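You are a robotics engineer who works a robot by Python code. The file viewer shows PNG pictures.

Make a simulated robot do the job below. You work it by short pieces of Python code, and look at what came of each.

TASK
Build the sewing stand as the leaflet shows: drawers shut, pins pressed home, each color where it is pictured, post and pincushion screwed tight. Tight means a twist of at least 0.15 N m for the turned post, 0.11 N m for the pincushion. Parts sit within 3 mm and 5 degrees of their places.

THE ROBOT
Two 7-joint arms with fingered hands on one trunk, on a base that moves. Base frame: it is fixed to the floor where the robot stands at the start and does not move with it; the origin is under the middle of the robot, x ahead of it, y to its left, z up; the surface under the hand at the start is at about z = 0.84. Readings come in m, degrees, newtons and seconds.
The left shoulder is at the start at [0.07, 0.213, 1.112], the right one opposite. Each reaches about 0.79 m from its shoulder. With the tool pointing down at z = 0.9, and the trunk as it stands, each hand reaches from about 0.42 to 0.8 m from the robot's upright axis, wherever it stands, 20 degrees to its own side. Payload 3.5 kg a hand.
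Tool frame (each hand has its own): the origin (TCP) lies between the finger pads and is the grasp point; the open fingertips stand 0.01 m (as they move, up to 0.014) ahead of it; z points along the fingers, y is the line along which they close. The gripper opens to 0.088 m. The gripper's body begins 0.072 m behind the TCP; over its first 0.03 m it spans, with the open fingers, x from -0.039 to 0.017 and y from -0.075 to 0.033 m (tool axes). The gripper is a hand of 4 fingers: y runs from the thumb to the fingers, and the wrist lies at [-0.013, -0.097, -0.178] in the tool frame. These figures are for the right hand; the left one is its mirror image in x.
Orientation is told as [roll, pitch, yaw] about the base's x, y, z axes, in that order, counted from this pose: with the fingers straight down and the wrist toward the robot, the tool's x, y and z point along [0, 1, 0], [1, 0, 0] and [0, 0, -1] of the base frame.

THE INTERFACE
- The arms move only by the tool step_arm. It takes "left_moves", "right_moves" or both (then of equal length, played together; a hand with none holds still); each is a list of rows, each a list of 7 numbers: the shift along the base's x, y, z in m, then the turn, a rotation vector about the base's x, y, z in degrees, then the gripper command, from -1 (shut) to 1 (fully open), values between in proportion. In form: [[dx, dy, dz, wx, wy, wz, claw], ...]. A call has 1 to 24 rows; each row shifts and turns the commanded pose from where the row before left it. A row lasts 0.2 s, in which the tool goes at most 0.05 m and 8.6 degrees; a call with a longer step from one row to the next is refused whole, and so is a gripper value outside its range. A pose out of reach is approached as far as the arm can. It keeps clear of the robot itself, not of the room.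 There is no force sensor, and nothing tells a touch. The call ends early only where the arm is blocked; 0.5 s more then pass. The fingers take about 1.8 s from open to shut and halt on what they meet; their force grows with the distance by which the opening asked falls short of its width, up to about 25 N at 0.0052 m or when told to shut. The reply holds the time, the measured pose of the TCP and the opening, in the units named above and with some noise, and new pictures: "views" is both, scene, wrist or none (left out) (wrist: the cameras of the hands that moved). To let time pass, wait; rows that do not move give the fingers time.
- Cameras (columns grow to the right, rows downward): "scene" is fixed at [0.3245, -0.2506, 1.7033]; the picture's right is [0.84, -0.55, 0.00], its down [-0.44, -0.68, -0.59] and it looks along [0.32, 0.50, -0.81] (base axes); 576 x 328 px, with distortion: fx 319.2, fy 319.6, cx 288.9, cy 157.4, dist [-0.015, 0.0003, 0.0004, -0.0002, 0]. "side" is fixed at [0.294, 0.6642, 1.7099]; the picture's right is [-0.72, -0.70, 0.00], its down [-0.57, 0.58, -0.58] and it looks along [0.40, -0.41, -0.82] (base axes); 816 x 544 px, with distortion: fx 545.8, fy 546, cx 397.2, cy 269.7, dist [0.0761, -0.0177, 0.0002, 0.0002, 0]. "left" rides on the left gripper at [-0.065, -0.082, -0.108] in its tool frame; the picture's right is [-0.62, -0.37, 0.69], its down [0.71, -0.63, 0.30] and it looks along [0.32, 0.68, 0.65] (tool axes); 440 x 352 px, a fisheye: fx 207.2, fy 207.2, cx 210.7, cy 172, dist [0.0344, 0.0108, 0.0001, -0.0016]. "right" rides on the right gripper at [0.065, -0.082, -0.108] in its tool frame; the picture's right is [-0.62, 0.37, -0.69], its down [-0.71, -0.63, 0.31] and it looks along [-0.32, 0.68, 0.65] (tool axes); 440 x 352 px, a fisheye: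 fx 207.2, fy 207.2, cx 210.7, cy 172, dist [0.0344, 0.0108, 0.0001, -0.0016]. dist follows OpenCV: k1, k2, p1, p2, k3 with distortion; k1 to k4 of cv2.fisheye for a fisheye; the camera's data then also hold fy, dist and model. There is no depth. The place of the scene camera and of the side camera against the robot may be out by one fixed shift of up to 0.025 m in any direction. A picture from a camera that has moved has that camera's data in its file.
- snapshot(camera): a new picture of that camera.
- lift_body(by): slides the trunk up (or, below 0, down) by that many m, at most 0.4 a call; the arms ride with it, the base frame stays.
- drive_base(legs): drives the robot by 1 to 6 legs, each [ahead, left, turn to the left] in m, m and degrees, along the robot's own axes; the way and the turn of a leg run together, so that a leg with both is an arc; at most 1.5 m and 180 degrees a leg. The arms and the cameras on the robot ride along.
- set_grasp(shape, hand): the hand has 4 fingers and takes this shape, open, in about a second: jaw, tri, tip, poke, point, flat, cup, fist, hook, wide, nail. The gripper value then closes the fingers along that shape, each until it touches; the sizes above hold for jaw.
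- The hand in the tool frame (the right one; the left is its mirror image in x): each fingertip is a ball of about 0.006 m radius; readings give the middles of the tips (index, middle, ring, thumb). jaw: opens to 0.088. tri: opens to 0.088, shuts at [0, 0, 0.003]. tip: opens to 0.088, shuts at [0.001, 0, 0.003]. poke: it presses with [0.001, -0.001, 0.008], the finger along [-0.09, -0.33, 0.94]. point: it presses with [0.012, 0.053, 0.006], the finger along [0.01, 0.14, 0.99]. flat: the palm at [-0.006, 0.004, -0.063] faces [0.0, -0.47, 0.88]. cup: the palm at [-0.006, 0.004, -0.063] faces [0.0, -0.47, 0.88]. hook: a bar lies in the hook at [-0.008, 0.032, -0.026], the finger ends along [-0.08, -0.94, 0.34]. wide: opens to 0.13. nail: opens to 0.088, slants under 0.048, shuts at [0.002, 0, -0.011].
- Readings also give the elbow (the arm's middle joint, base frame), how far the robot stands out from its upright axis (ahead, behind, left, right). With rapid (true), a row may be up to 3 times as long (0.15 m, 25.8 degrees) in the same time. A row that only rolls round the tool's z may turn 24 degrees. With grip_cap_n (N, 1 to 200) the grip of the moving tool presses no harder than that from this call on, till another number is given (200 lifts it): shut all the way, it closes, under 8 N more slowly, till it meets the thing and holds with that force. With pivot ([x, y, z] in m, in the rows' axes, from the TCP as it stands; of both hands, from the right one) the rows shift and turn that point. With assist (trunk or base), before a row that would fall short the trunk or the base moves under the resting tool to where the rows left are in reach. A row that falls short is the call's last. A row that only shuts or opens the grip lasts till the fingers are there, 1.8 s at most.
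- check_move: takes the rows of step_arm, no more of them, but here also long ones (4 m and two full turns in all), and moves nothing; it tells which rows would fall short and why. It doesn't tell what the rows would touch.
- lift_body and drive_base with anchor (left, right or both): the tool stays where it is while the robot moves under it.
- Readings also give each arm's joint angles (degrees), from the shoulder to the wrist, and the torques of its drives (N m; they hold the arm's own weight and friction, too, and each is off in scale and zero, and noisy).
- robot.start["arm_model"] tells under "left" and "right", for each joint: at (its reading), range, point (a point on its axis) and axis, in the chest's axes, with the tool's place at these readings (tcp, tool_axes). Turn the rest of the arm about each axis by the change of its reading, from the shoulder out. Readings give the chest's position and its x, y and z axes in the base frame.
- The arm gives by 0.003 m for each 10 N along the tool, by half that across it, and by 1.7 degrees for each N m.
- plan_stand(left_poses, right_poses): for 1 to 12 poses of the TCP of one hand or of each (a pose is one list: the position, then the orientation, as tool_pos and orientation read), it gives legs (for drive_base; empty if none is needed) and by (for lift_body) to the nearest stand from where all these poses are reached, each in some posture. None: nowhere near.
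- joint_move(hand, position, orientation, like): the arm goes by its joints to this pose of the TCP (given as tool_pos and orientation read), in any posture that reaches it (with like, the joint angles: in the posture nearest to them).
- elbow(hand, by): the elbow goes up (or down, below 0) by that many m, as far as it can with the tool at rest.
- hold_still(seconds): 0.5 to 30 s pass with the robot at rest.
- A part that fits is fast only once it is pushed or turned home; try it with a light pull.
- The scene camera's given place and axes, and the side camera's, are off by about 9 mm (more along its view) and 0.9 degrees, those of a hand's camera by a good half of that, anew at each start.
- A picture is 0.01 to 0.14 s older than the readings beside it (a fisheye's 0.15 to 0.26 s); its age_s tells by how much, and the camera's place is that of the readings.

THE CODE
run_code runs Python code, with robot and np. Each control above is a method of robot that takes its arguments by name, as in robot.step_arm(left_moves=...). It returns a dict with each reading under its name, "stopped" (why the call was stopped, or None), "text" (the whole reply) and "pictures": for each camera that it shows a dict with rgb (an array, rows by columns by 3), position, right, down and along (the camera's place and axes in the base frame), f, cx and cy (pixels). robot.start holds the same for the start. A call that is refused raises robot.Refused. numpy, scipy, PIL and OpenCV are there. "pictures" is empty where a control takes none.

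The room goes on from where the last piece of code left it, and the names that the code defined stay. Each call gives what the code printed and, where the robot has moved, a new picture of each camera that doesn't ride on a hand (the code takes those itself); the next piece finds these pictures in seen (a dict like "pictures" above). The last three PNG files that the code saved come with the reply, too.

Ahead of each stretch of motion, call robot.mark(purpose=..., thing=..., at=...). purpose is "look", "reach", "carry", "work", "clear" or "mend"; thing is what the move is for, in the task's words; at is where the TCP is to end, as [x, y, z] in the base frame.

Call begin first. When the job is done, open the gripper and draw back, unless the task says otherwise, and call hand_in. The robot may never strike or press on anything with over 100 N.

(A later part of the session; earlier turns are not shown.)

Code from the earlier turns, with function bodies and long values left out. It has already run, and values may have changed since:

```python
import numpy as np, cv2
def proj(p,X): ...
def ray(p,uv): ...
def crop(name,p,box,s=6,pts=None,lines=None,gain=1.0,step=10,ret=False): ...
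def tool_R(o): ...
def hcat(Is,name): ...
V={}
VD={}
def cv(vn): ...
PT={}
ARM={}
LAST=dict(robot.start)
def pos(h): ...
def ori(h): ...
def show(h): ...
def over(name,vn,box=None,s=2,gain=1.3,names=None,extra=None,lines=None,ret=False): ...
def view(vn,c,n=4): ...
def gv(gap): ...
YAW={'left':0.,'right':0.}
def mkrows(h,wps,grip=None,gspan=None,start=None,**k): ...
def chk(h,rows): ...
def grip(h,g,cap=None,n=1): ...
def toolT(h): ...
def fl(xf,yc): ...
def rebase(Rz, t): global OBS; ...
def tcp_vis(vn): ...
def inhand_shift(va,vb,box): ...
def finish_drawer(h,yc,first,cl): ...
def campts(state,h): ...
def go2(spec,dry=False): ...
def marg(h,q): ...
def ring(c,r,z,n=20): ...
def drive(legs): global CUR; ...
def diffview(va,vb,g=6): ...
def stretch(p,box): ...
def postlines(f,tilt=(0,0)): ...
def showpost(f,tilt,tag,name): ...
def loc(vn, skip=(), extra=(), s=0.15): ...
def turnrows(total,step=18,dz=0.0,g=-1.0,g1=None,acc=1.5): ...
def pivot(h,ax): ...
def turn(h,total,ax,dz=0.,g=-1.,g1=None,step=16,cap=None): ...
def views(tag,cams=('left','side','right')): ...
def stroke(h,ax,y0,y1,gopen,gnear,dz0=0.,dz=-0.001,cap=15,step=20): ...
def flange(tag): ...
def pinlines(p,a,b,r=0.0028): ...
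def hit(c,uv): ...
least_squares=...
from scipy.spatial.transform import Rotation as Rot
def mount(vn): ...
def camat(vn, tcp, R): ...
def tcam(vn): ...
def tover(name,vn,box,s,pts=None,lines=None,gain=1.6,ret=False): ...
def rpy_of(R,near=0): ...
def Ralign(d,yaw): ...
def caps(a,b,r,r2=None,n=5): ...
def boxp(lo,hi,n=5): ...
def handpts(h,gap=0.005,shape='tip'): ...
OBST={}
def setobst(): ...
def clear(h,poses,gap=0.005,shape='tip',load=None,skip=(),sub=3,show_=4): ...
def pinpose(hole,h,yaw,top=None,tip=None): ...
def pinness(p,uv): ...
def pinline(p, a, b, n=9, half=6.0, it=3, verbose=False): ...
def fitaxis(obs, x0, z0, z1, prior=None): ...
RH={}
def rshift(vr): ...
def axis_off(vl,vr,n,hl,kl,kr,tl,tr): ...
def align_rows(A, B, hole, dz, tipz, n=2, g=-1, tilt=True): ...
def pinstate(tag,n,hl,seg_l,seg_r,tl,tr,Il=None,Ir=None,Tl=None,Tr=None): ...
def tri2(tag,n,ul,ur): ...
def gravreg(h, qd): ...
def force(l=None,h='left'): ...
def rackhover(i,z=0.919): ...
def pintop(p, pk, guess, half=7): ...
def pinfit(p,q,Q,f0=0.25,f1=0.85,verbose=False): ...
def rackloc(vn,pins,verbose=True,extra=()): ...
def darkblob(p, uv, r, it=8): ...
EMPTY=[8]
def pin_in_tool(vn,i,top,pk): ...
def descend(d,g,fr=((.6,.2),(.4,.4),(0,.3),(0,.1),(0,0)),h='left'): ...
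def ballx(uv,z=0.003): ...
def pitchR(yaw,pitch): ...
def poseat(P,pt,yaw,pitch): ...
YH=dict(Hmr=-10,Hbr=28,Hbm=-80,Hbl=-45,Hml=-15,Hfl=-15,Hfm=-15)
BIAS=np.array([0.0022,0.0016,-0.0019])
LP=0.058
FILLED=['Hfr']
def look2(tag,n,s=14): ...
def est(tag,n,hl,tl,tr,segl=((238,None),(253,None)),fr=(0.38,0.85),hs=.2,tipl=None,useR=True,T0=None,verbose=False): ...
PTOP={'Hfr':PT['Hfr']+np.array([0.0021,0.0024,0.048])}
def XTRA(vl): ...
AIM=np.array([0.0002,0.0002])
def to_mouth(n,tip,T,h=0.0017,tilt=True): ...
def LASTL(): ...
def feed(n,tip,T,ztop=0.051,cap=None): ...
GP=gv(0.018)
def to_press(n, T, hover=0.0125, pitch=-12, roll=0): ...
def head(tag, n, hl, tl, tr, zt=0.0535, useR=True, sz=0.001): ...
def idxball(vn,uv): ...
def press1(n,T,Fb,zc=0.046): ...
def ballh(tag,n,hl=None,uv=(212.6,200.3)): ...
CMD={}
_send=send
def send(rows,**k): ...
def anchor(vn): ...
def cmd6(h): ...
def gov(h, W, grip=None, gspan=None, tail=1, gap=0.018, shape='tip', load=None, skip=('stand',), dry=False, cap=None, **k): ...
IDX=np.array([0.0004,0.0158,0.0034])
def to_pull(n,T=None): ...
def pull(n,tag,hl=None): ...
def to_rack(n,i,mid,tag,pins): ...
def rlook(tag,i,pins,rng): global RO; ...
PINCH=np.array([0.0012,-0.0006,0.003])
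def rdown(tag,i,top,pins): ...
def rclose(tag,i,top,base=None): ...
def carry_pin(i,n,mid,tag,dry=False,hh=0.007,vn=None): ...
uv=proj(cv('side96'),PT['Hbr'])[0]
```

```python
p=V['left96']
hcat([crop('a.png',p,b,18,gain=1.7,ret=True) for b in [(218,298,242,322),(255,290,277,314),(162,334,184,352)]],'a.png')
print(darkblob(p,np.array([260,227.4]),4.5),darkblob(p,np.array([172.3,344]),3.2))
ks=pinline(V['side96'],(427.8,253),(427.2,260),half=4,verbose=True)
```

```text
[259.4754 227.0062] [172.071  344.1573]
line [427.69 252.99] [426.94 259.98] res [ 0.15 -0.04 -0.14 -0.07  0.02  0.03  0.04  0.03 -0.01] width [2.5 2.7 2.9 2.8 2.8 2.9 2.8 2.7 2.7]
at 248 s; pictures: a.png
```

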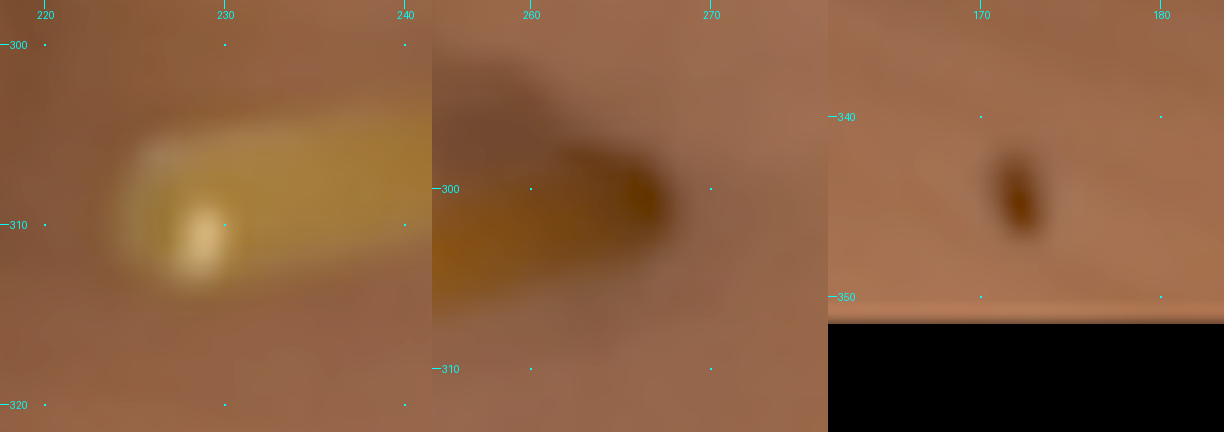

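```python
XT={}
def XTRA(vl): return XT.get(vl,[])
def est(tag,n,hl,tl,tr,hs=.2,tipl=None,segr=None,segs=None,verbose=False,topz=-0.0094,segc=None):
    vl,vr='left%d'%tag,'right%d'%tag;hole=PT[n]
    pl=loc(vl,skip=('Hc',n,*FILLED),extra=([(hole,np.array(hl,float),hs)] if hl is not None else [])+XTRA(vl))
    VD[vr]=VD['right54'].copy();V[vr].update({k:V['right54'][k] for k in('position','right','down','along')})
    pr=cv(vr);dr=proj(pr,hole)[0]-RH[n]-rshift(vr)
    R=tool_R(V[vl]['ori']);t=tcp_vis(vl);tl=np.array(tl,float)
    hp=proj(pl,hole)[0];endl=np.array(tipl,float) if tipl is not None else hp
    at=lambda u:tl+(endl-tl)*(u-tl[0])/(endl[0]-tl[0])
    obs=[(pl,pinline(pl,at(237.5),at(endl[0]-4.5),verbose=verbose),.35)]
    if segr is not None: obs.append((pr,pinline(pr,*segr,half=4.5,verbose=verbose)+dr,.4))
    if segs is not None: ps=cv('side%d'%tag);obs.append((ps,pinline(ps,*segs,half=4,verbose=verbose)+SIDEOFF(n),.5))
    def f(x):
        T=x[:3];d=np.r_[x[3:],-1];d/=np.linalg.norm(d);r=[]
        for p,pk,s_ in obs:
            nn=np.cross(T-p['position'],d);nn/=np.linalg.norm(nn);r+=[(ray(p,uv)@nn)*p['f']/s_ for uv in pk]
        r+=list((proj(pl,T)[0]-tl)/.3)
        if tr is not None: r+=list((proj(pr,T)[0]-tr-dr)/.3)
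        if tipl is not None: r+=list((proj(pl,T+d*LP)[0]-tipl)/.5)
        a,dd=R.T@(T-t),R.T@d;c=a+dd*(0.003-a[2])/dd[2]
        r+=[(c[0]-0.0005)/0.002,(c[1]+0.0006)/0.001,(a[2]-topz)/0.001]
        return np.array(r)
    s=least_squares(f,np.r_[t+R@np.array([0,0,-0.0095]),0,0],x_scale=[.001]*3+[.01]*2,loss='soft_l1',f_scale=2);x=s.x;C=np.linalg.inv(s.jac.T@s.jac)
    T=x[:3];d=np.r_[x[3:],-1];d/=np.linalg.norm(d);tip=T+d*LP;J=np.c_[np.eye(3),np.array([[LP,0],[0,LP],[0,0]])]
    a,dd=R.T@(T-t),R.T@d
    print('top',((T-hole)*1000).round(1),'tip',((tip-hole)*1000).round(2),'sd',(np.sqrt(np.diag(J@C@J.T))*1000).round(2),'tilt',np.degrees(np.arccos(-d[2])).round(1),'pinch',((a+dd*(0.003-a[2])/dd[2])*1000).round(1),'topz',(a[2]*1000).round(1),'maxres',np.abs(s.fun).max().round(1),'tip px',proj(pl,tip)[0].round(1),'hole px',hp.round(1))
    return T,tip
ps=cv('side93');SO={}
for n in ['Hfl','Hfm','Hml','Hbl','Hbm']:
    uv=proj(ps,PT[n])[0];SO[n]=uv-darkblob(ps,uv,2.8);print(n,SO[n].round(2))
def SIDEOFF(n): return SO.get(n,np.mean(list(SO.values()),0))
XT['left96']=[(PT['Hfl'],np.array([172.07,344.16]),.2),(PT['Hmr'],np.array([265,300.9]),.35),(PTOP['Hmr'],np.array([228,309.4]),.6)]
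for kw in [dict(),dict(segr=((214,106),(208.5,109.7))),dict(segr=((214,106),(208.5,109.7)),segs=((427.8,253),(427.2,260)))]:
    T,tip=est(96,'Hbr',(259.7,227.2),(206.5,213.3),None,tipl=(253.7,226.5),**kw)
```

```text
Hfl [-0.18 -0.1 ]
Hfm [-0.02  0.02]
Hml [-0.06 -0.01]
Hbl [ 0.03 -0.03]
Hbm [ 0.03 -0.1 ]
loc left96 4 holes [ 2.2  0.4 -2.8] [-0.05  0.05  0.1 ] max res px 0.35
top [-0.   3.6 64. ] tip [0.54 3.01 6.  ] sd [0.34 0.69 0.73] tilt 0.8 pinch [ 2. -1.  3.] topz -9.3 maxres 0.8 tip px [253.7 226.3] hole px [260.2 227.2]
loc left96 4 holes [ 2.2  0.4 -2.8] [-0.05  0.05  0.1 ] max res px 0.35
top [ 0.1  3.8 63.9] tip [0.6  3.18 5.87] sd [0.29 0.47 0.61] tilt 0.8 pinch [ 2.1 -0.8  3. ] topz -9.2 maxres 0.8 tip px [253.7 226.3] hole px [260.2 227.2]
loc left96 4 holes [ 2.2  0.4 -2.8] [-0.05  0.05  0.1 ] max res px 0.35
top [ 0.4  4.6 63.2] tip [0.92 3.72 5.16] sd [0.22 0.36 0.44] tilt 1.0 pinch [ 2.6 -0.2  3. ] topz -8.4 maxres 1.1 tip px [253.6 226.2] hole px [260.2 227.2]
at 248 s; pictures: none, as the robot has not moved
```

```python
to_mouth('Hbr',tip-[0.0001,0.0002,-0.0003],T)
look2(97,'Hbr');view('side97','side',8)
def track(va,vb,items):
    # carry manual landmark picks over to the next picture
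    out=[]
    for X,uv,s in items:
        VD.pop(vb,None);g=uv+proj(camat(vb,CMD['left'][0],CMD['left'][1]),X)[0]-proj(cv(va),X)[0]
        a=cv2.cvtColor(V[va]['rgb'],cv2.COLOR_RGB2GRAY).astype(np.float32);b=cv2.cvtColor(V[vb]['rgb'],cv2.COLOR_RGB2GRAY).astype(np.float32)
        tp=cv2.getRectSubPix(a,(13,13),tuple(map(float,uv)));M=np.float32([[1,0,g[0]-6],[0,1,g[1]-6]])
        try:
            cc,M=cv2.findTransformECC(tp,b,M,cv2.MOTION_TRANSLATION,(3,50,1e-4),None,1)
            if cc>0.85: out.append((X,M[:,2]+6.,s))
            print('  track',uv.round(1),(M[:,2]+6).round(1),(M[:,2]+6-g).round(1),round(cc,2))
        except cv2.error: print('  lost',uv)
    XT[vb]=out
CMD['left']=(tcp_vis('left96')+(PT['Hbr']+np.r_[AIM,0.0017]-tip),tool_R(V['left96']['ori']))
track('left96','left97',XT['left96'])
```

```text
left t 248.5 pos [0.6517 0.2091 0.951 ] ori [ 0.2 -4.5 27.6] gap 0.002 q [126.2, -19.0, 54.1, 76.9, 73.0, -8.1, 27.5] stop None chest [0.113, 0.2395, 1.1119]
[-0.6 -3.3 -3.8] [ 0.  0. -0.] [-0.8  0.1  0.5]
no holes in left97
  track [172.1 344.2] [170.2 343.7] [ 1.9 -0. ] 1.0
  track [265.  300.9] [261.9 300.5] [ 2.3 -0.8] 0.99
  track [228.  309.4] [224.  308.5] [ 2.9 -0.7] 0.99
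at 249 s; pictures: scene, side, b.png, a.png
```

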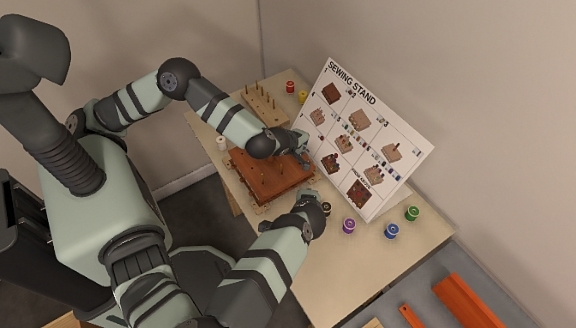

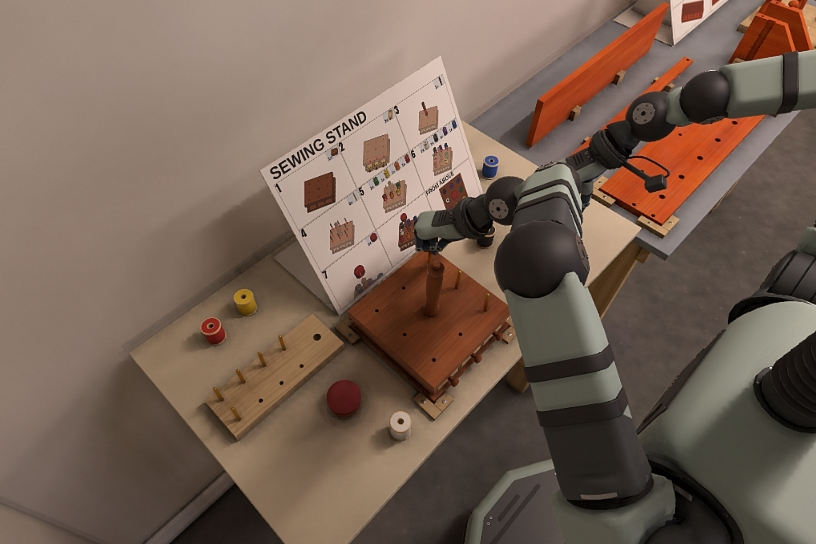

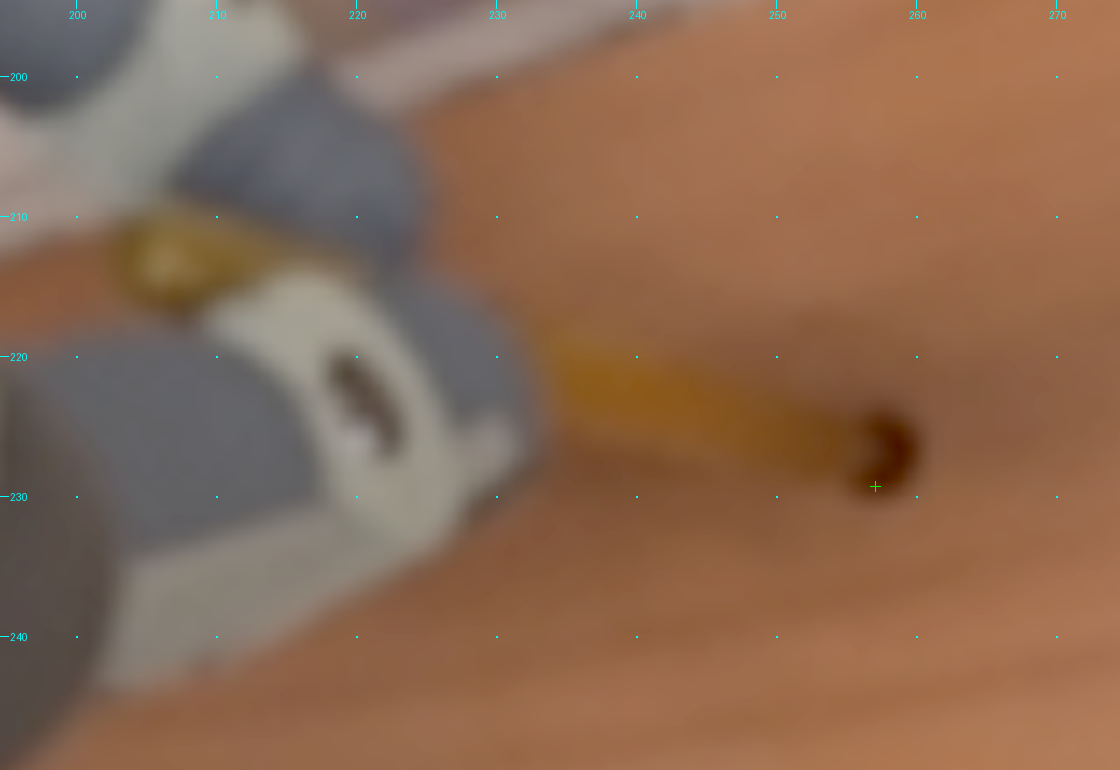

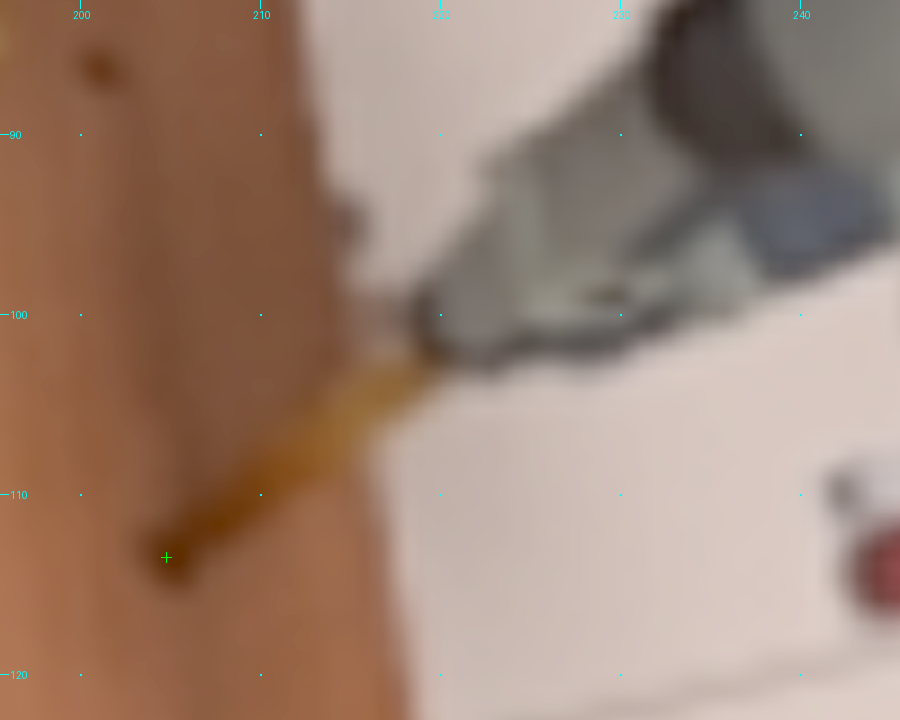

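```python
send({'left':[[0,0,0,0,0,0,-1]]});show('left')
look2(98,'Hbr');view('side98','side',8);track('left96','left98',XT['left96'])
```

```text
left t 248.8 pos [0.6517 0.2092 0.9509] ori [ 0.2 -4.5 27.6] gap 0.002 q [126.2, -19.0, 54.1, 76.9, 73.0, -8.1, 27.5] stop None chest [0.113, 0.2396, 1.1119]
no holes in left98
  track [172.1 344.2] [168.9 343.7] [ 0.6 -0.1] 1.0
  track [265.  300.9] [260.  300.6] [ 0.3 -0.6] 0.99
  track [228.  309.4] [221.9 308.9] [ 0.9 -0.3] 0.99
at 249 s; pictures: scene, side, b.png, a.png
```

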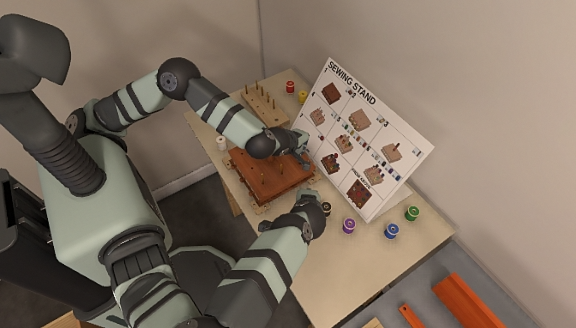

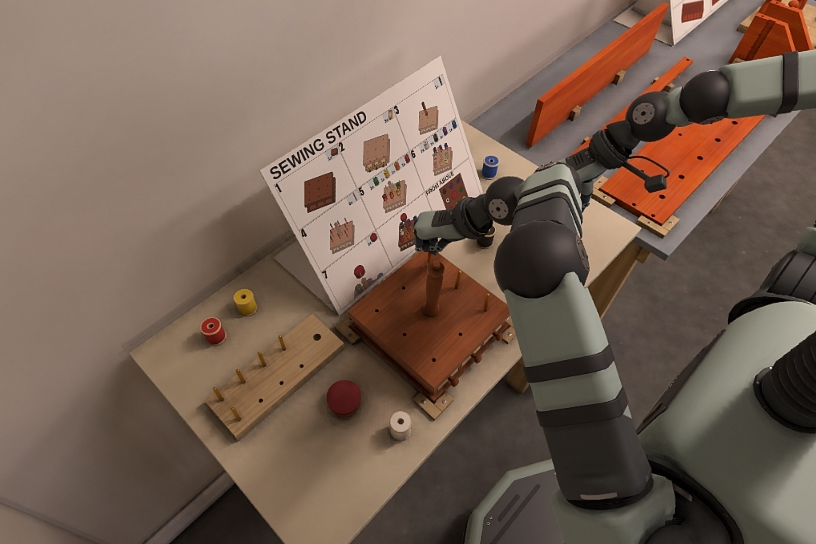

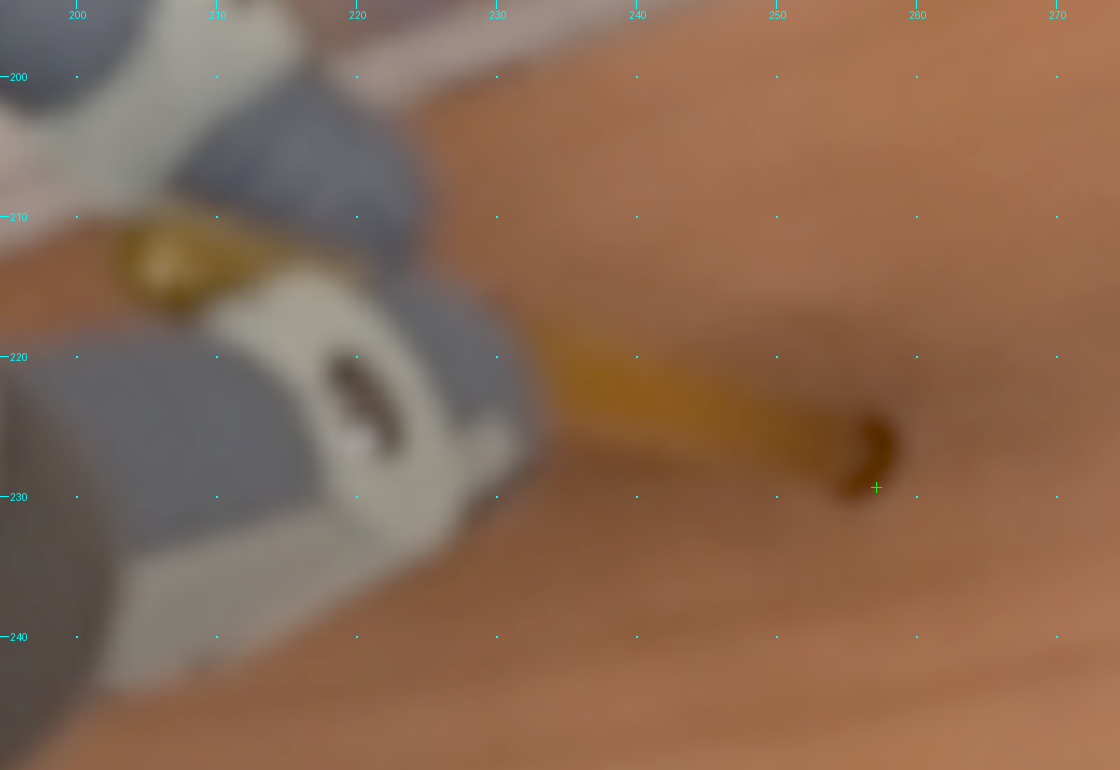

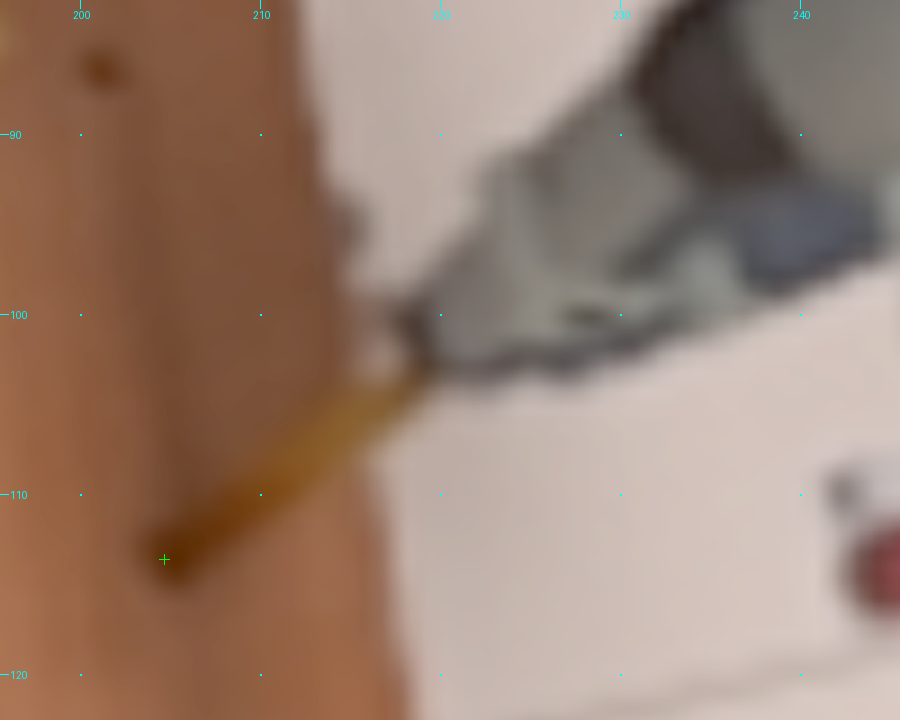

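```python
T,tip=est(98,'Hbr',(255.5,227.1),(206.5,213.4),None,tipl=(253.7,226.5),segr=((213.5,107.7),(208,111.3)),segs=((429.2,254),(428.7,260)),verbose=True)
anchor('left98')
def feed(n,tip,T,ztop=0.051,cap=None):
    sh=PT[n]+np.r_[AIM,0]-tip;dz=PT[n][2]+ztop-T[2];r=dz+0.0005
    rows=[[float(sh[0]),float(sh[1]),-0.0005,0,0,0,-1]]+[[0,0,float(r*f),0,0,0,-1] for f in(.25,.3,.28,.17,0,0)]
    robot.mark(purpose='work',thing='pin',at=[round(float(v),3) for v in PT[n]+[0,0,0.038]])
    send({'left':rows});show('left');print(np.round(sh*1000,1),dz.round(4),LAST['left_fingertips'],force()[0])
if np.abs((tip-PT['Hbr'])[:2]).max()<0.0013:
    feed('Hbr',tip,T);look2(99,'Hbr');view('side99','side',8);track('left98','left99',XT['left98'])
```

```text
loc left98 5 holes [ 0.7  1.1 -3. ] [-0.07  0.03  0.07] max res px 0.27
line [237.59 221.69] [249.21 225.23] res [ 0.09  0.05  0.04 -0.07 -0.17 -0.08 -0.05  0.06  0.13] width [5.3 5.1 5.2 5.3 5.1 5.2 5.4 5.4 5.4]
line [213.28 107.37] [208.07 111.4 ] res [-0.    0.06  0.03 -0.04 -0.07 -0.04  0.    0.01  0.05] width [4.  3.7 3.5 3.4 3.3 3.4 3.4 3.3 3.3]
line [429.21 254.  ] [428.59 259.99] res [ 0.13  0.03 -0.06 -0.09 -0.09 -0.04  0.    0.04  0.08] width [3.  2.9 2.9 2.8 2.9 2.9 2.7 2.5 2.5]
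top [-0.2  0.7 60.9] tip [0.44 0.19 2.89] sd [0.22 0.35 0.43] tilt 0.9 pinch [ 2.1 -0.2  3. ] topz -9.3 maxres 0.9 tip px [253.7 226.2] hole px [255.7 227.1]
left t 250.3 pos [0.6546 0.2082 0.9435] ori [ 0.1 -4.6 27.6] gap 0.002 q [125.1, -19.4, 53.4, 76.7, 72.5, -7.3, 28.1] stop None chest [0.1125, 0.2395, 1.1119]
[-0.2  0.  -2.9] -0.0099 [[-0.0009, 0.006, 0.0032], [0.0073, -0.0028, -0.0462], [0.0213, -0.005, -0.0518], [-0.0002, -0.0081, 0.0025]] [-0.1 -0.2  4.1]
no holes in left99
  track [168.9 343.7] [162.7 344.8] [0.7 0.6] 0.99
  track [260.  300.6] [254.4 302.9] [1.1 1.1] 0.99
  track [221.9 308.9] [212.2 311.2] [0.8 1.3] 0.99
at 250 s; pictures: scene, side, b.png, a.png
```

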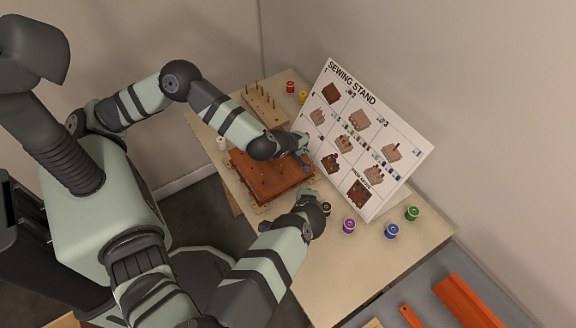

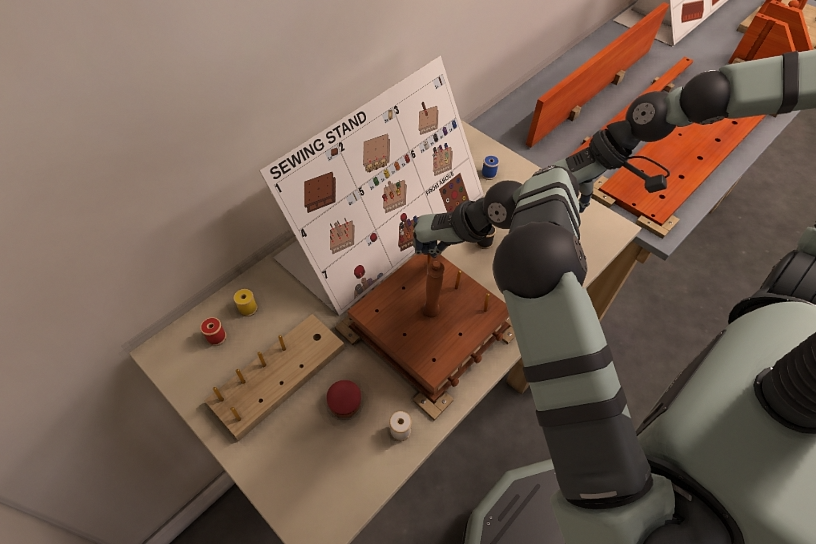

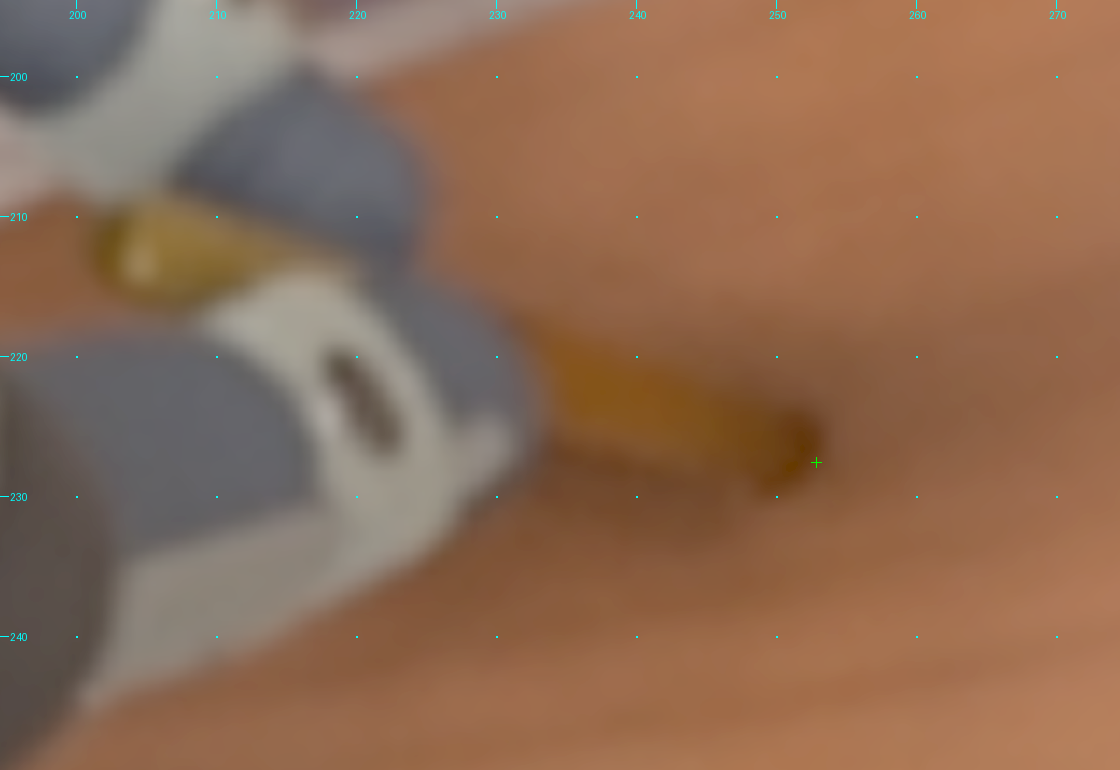

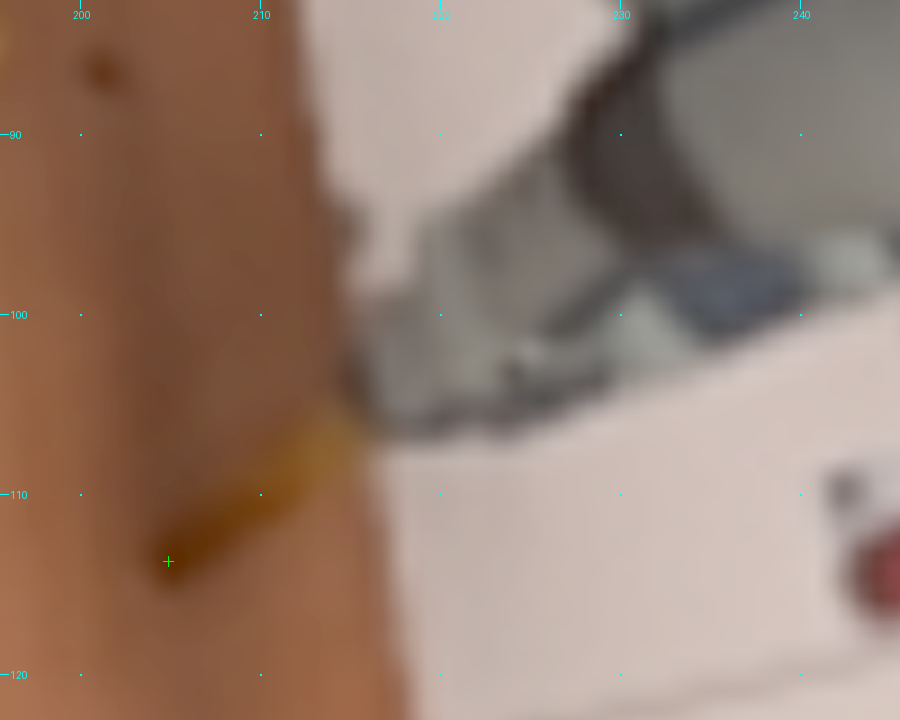

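```python
def to_press(n,tag,T=None,hover=0.0125):
    T=PT[n]+np.r_[AIM,0.054] if T is None else T
    s=cmd6('left');e=poseat(T+[0,0,hover],IDX,YH[n],-12)
    send({'left':[[0,0,0,0,0,0,GP]]})
    gov('left',[s+[0,0,(e[2]-s[2])*0.85,0,0,0],e],v=0.014,w=4,rad=0.006,acc=1.5,tail=2)
    look2(tag,n);view('side%d'%tag,'side',8)
    crop('b.png',V['left%d'%tag],(195,185,275,245),14,gain=1.8,pts=proj(cv('left%d'%tag),PT[n]))
to_press('Hbr',100)
loc('left99',skip=('Hc','Hbr',*FILLED),extra=XT['left99']+[(PT['Hbr'],np.array([250.3,226.7]),.3)]);track('left99','left100',XT['left99'])
uv=proj(cv('side100'),PT['Hbr'])[0]
over('c.png','side100',box=(uv[0]-16,uv[1]-28,uv[0]+18,uv[1]+6),s=20,names=['Hbr'],extra=[PT['Hbr']+[0,0,0.054]],gain=1.6)
```

```text
clear [('Pmr', 30, 0.0, [0.0, -0.028, -0.03]), ('post', 38, 0.0, [0.039, -0.027, -0.072]), ('stud', 45, 0.0, [0.013, -0.06, -0.125]), ('Pfr', 69, 0.0, [0.039, -0.075, -0.072])]
left t 252.9 pos [0.6525 0.2075 0.9604] ori [ 0.3 -5.6 28.1] gap 0.018 q [126.6, -19.4, 55.6, 75.9, 75.5, -7.6, 27.0] stop None chest [0.1122, 0.2401, 1.1098]
loc left100 1 holes [ 1.6  0.4 -0.1] [-0.01  0.03 -0.04] max res px 0.03
loc left99 4 holes [ 1.5  0.1 -2.4] [-0.07  0.02  0.02] max res px 0.25
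  track [162.7 344.8] [174.2 332.6] [ 1.1 -3.5] 0.4
  track [254.4 302.9] [273.6 291.7] [11.4  0.1] 0.48
  track [212.2 311.2] [226.2 293.2] [2.4 3.2] 0.71
at 253 s; pictures: scene, side, a.png, b.png, c.png
```

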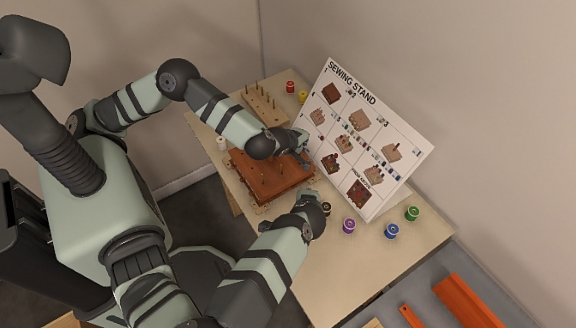

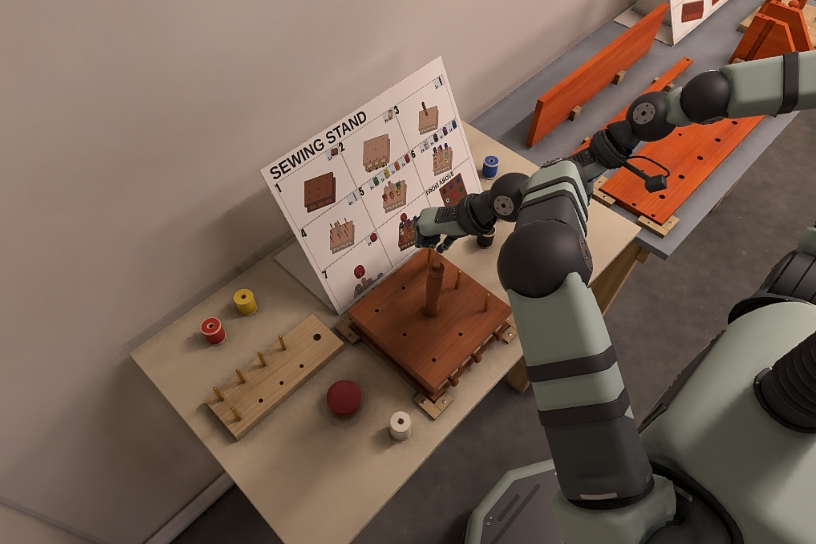

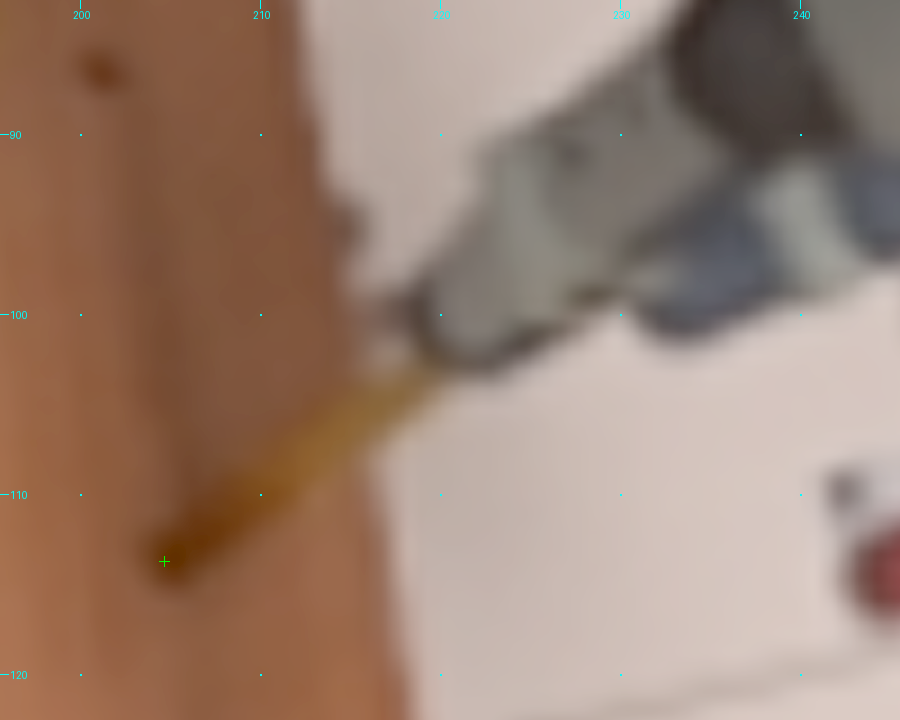

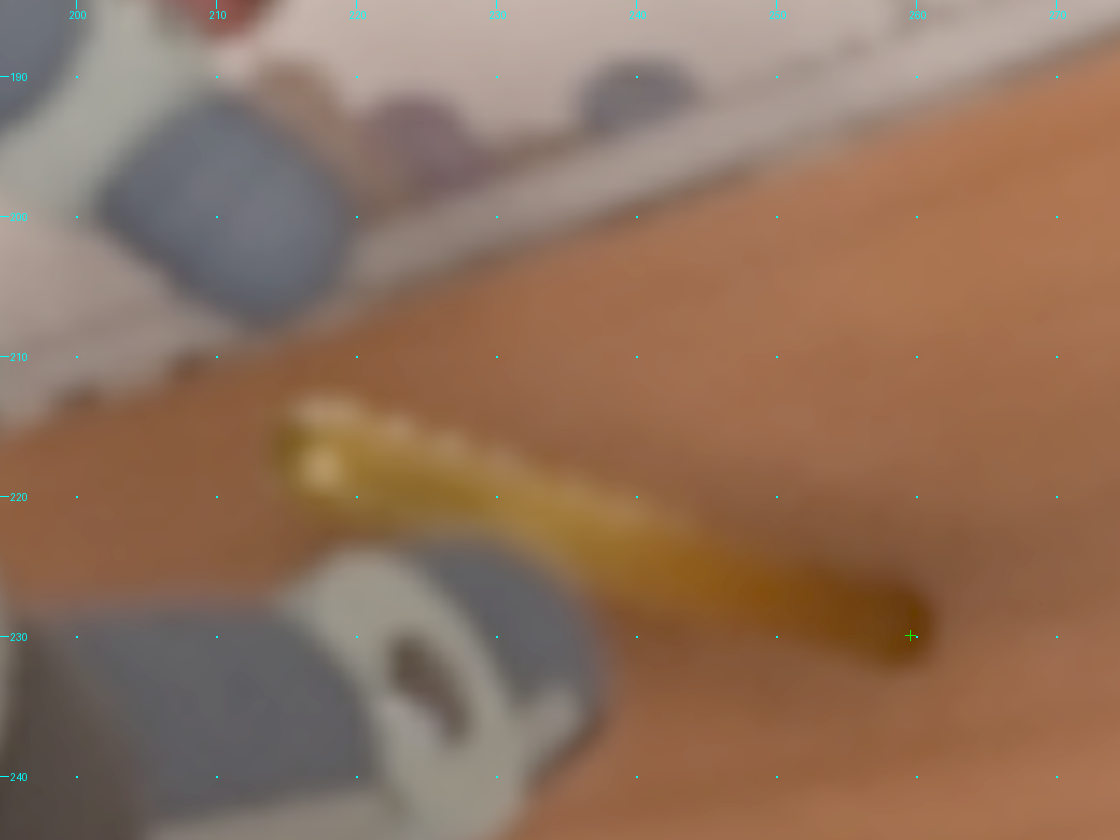

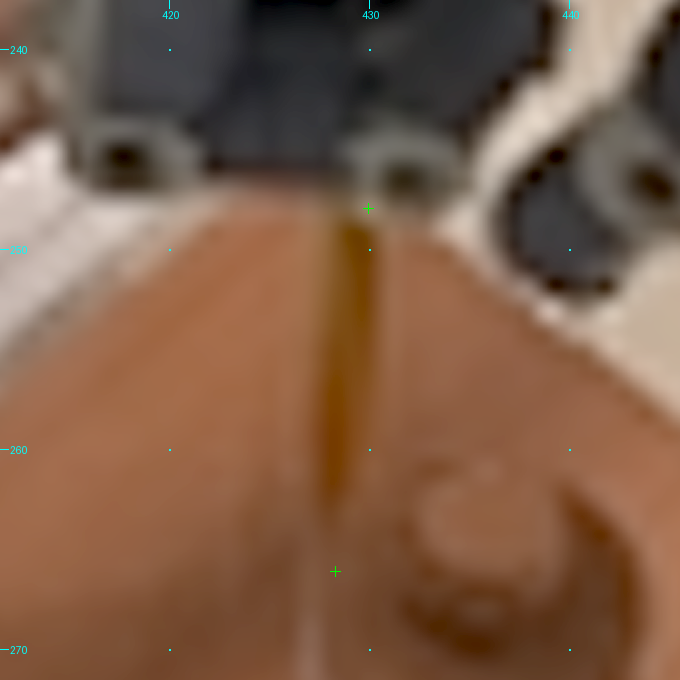

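```python
print(LAST['text'][:600]);print(np.degrees(ARM['left']['lo']).round(),np.degrees(ARM['left']['hi']).round())
CMD['left']=(pos('left')-BIAS,tool_R(ori('left')));track('left99','left100',XT['left99'])
T=head(100,'Hbr',(258.3,229.4),(217.8,217.2),None,zt=0.0538,sz=0.0005);anchor('left100');YAW['left']=28
for yaw,pitch in [(22,-12),(18,-12),(14,-12),(18,-8)]:
    e=poseat(T+[0,0,0.0125],IDX,yaw,pitch);print(yaw,pitch);gov('left',[e,e-[0,0,0.026,0,0,0]],dry=True,v=0.014,w=4,rad=0.002)
```

```text
time: 252.9
left_tool_pos: [0.6525, 0.2075, 0.9604]
left_orientation: [0.3, -5.6, 28.1]
left_finger_gap: 0.018
left_shape: tip
left_fingertips: [[-0.0001, 0.0144, 0.0039], [0.0062, -0.0028, -0.0399], [0.0203, -0.0054, -0.0464], [0.0, -0.0162, 0.0014]]
left_joint angles: [126.6, -19.4, 55.6, 75.9, 75.5, -7.6, 27.0]
left_joint torques: [12.07, 4.45, 3.06, -3.49, 0.53, 0.36, 0.01]
left_elbow: [0.4081, 0.3324, 1.2582]
left hand out of reach, approached as far as the arm can: row 3 (row 3: the arm would meet the robot's body; short by 0.006 m and 2.0 degrees)
right_tool_pos: [0.5324, 0.0216, 1.0005
[ -66.  -23. -147.    2.  -84. -115. -172.] [170. 147. 147. 144.  84. 115. 172.]
  lost [162.733  344.8353]
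  track [254.4 302.9] [262.1 301.2] [-2.6  2.7] 0.99
  track [212.2 311.2] [225.3 308.7] [-3.   3.6] 0.98
loc left100 4 holes [ 2.   0.7 -0.2] [-0.    0.07  0.08] max res px 0.41
head [ 0.6  1.7 53.8] res [ 0.  0. -0.] in tool [3.8 1.1 4.8]
22 -12
clear [('Pmr', 13, 6.0, [0.0, -0.028, -0.03]), ('post', 32, 5.0, [0.039, -0.003, -0.081]), ('stud', 40, 5.0, [0.039, -0.003, -0.091]), ('Pfr', 47, 6.0, [0.039, -0.075, -0.072])]
6 every row is in reach
left fingertips at the last pose, as now bent (base frame): [[0.652, 0.21, 0.94], [0.624, 0.207, 0.979], [0.615, 0.219, 0.984], [0.623, 0.199, 0.935]]
18 -12
clear [('Pmr', 10, 7.0, [0.0, -0.028, -0.03]), ('post', 29, 5.0, [0.039, -0.015, -0.072]), ('stud', 37, 5.0, [0.039, -0.015, -0.072]), ('Pfr', 47, 7.0, [0.039, -0.075, -0.072])]
7 every row is in reach
left fingertips at the last pose, as now bent (base frame): [[0.651, 0.21, 0.94], [0.624, 0.209, 0.979], [0.615, 0.221, 0.984], [0.622, 0.201, 0.936]]
14 -12
clear [('Pmr', 8, 8.0, [0.0, -0.028, -0.03]), ('post', 26, 6.7, [0.039, -0.015, -0.081]), ('stud', 34, 6.7, [0.039, -0.015, -0.091]), ('Pfr', 49, 8.0, [0.024, -0.075, -0.072])]
8 every row is in reach
left fingertips at the last pose, as now bent (base frame): [[0.652, 0.211, 0.94], [0.624, 0.211, 0.979], [0.616, 0.224, 0.984], [0.622, 0.203, 0.936]]
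18 -8
clear [('Pmr', 13, 7.0, [0.0, -0.028, -0.022]), ('post', 29, 6.0, [0.039, -0.015, -0.081]), ('stud', 37, 6.0, [0.039, -0.015, -0.091]), ('Pfr', 55, 7.0, [0.039, -0.075, -0.072])]
7 every row is in reach
left fingertips at the last pose, as now bent (base frame): [[0.651, 0.21, 0.94], [0.626, 0.21, 0.981], [0.619, 0.222, 0.986], [0.622, 0.201, 0.938]]
at 253 s; pictures: scene, side
```

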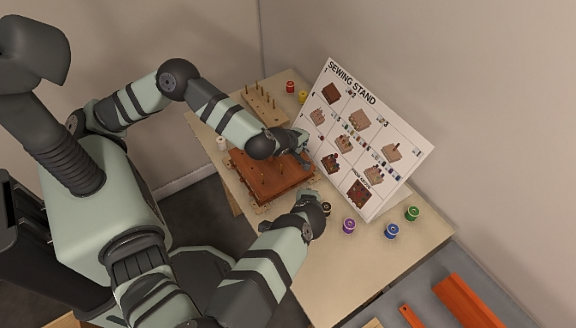

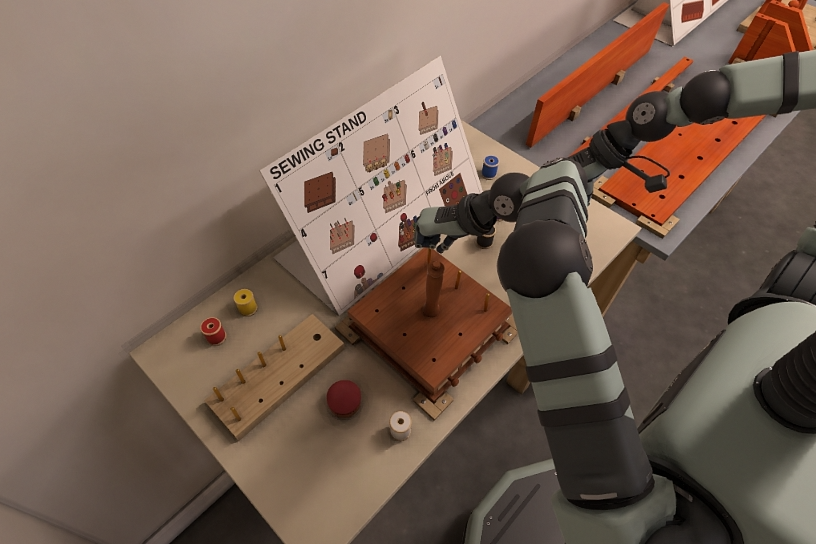

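```python
def send(rows,**k):
    n=max(len(r) for r in rows.values())
    if 'force_' not in k:
        for h in rows: rows[h]=rows[h]+[[0,0,0,0,0,0,rows[h][-1][6]]]*(n-len(rows[h]))
        t=robot.check_move(**{h+'_moves':rows[h][:24] for h in rows})['text']
        if 'every row is in reach' not in t: raise RuntimeError(t)
    k.pop('force_',None)
    for h in rows:
        if h in CMD:
            p,R=CMD[h]
            for r in rows[h]: p=p+np.array(r[:3]);R=Rot.from_rotvec(r[3:6],degrees=True).as_matrix()@R
            CMD[h]=(p,R)
    r=_send(rows,**k)
    for l in r['text'].split('\n'):
        if 'out of reach' in l or 'blocked' in l: print('!!!',l)
    return r
YH['Hbr']=20;PP={'Hbr':-10}
s=cmd6('left');e=poseat(T+[0,0,0.0125],IDX,20,-10)
gov('left',[s+[0,0,0.009,0,0,-3],e],v=0.012,w=4,rad=0.004,acc=1.5,tail=2)
look2(101,'Hbr');view('side101','side',8);track('left100','left101',XT['left100'])
crop('b.png',V['left101'],(195,185,275,245),14,gain=1.8)
uv=proj(cv('side101'),PT['Hbr'])[0]
over('c.png','side101',box=(uv[0]-16,uv[1]-32,uv[0]+18,uv[1]+2),s=20,names=['Hbr'],extra=[PT['Hbr']+[0,0,0.054]],gain=1.6)
```

```text
clear [('Pmr', 26, 4.0, [0.0, -0.027, -0.014]), ('post', 33, 4.0, [0.039, -0.015, -0.072]), ('stud', 39, 4.0, [0.039, -0.015, -0.072]), ('Pfr', 76, 4.0, [0.039, -0.075, -0.072])]
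left t 254.1 pos [0.6372 0.2047 0.9689] ori [  0.  -10.1  19.8] gap 0.018 q [131.1, -16.6, 57.0, 89.3, 72.0, -0.3, 30.4] stop None chest [0.1124, 0.24, 1.1123]
no holes in left101
  track [262.1 301.2] [273.6 287.2] [ 1.  -1.2] 0.98
  track [225.3 308.7] [238.3 286.7] [ 1.4 -2.6] 0.95
at 254 s; pictures: scene, side, a.png, b.png, c.png
```

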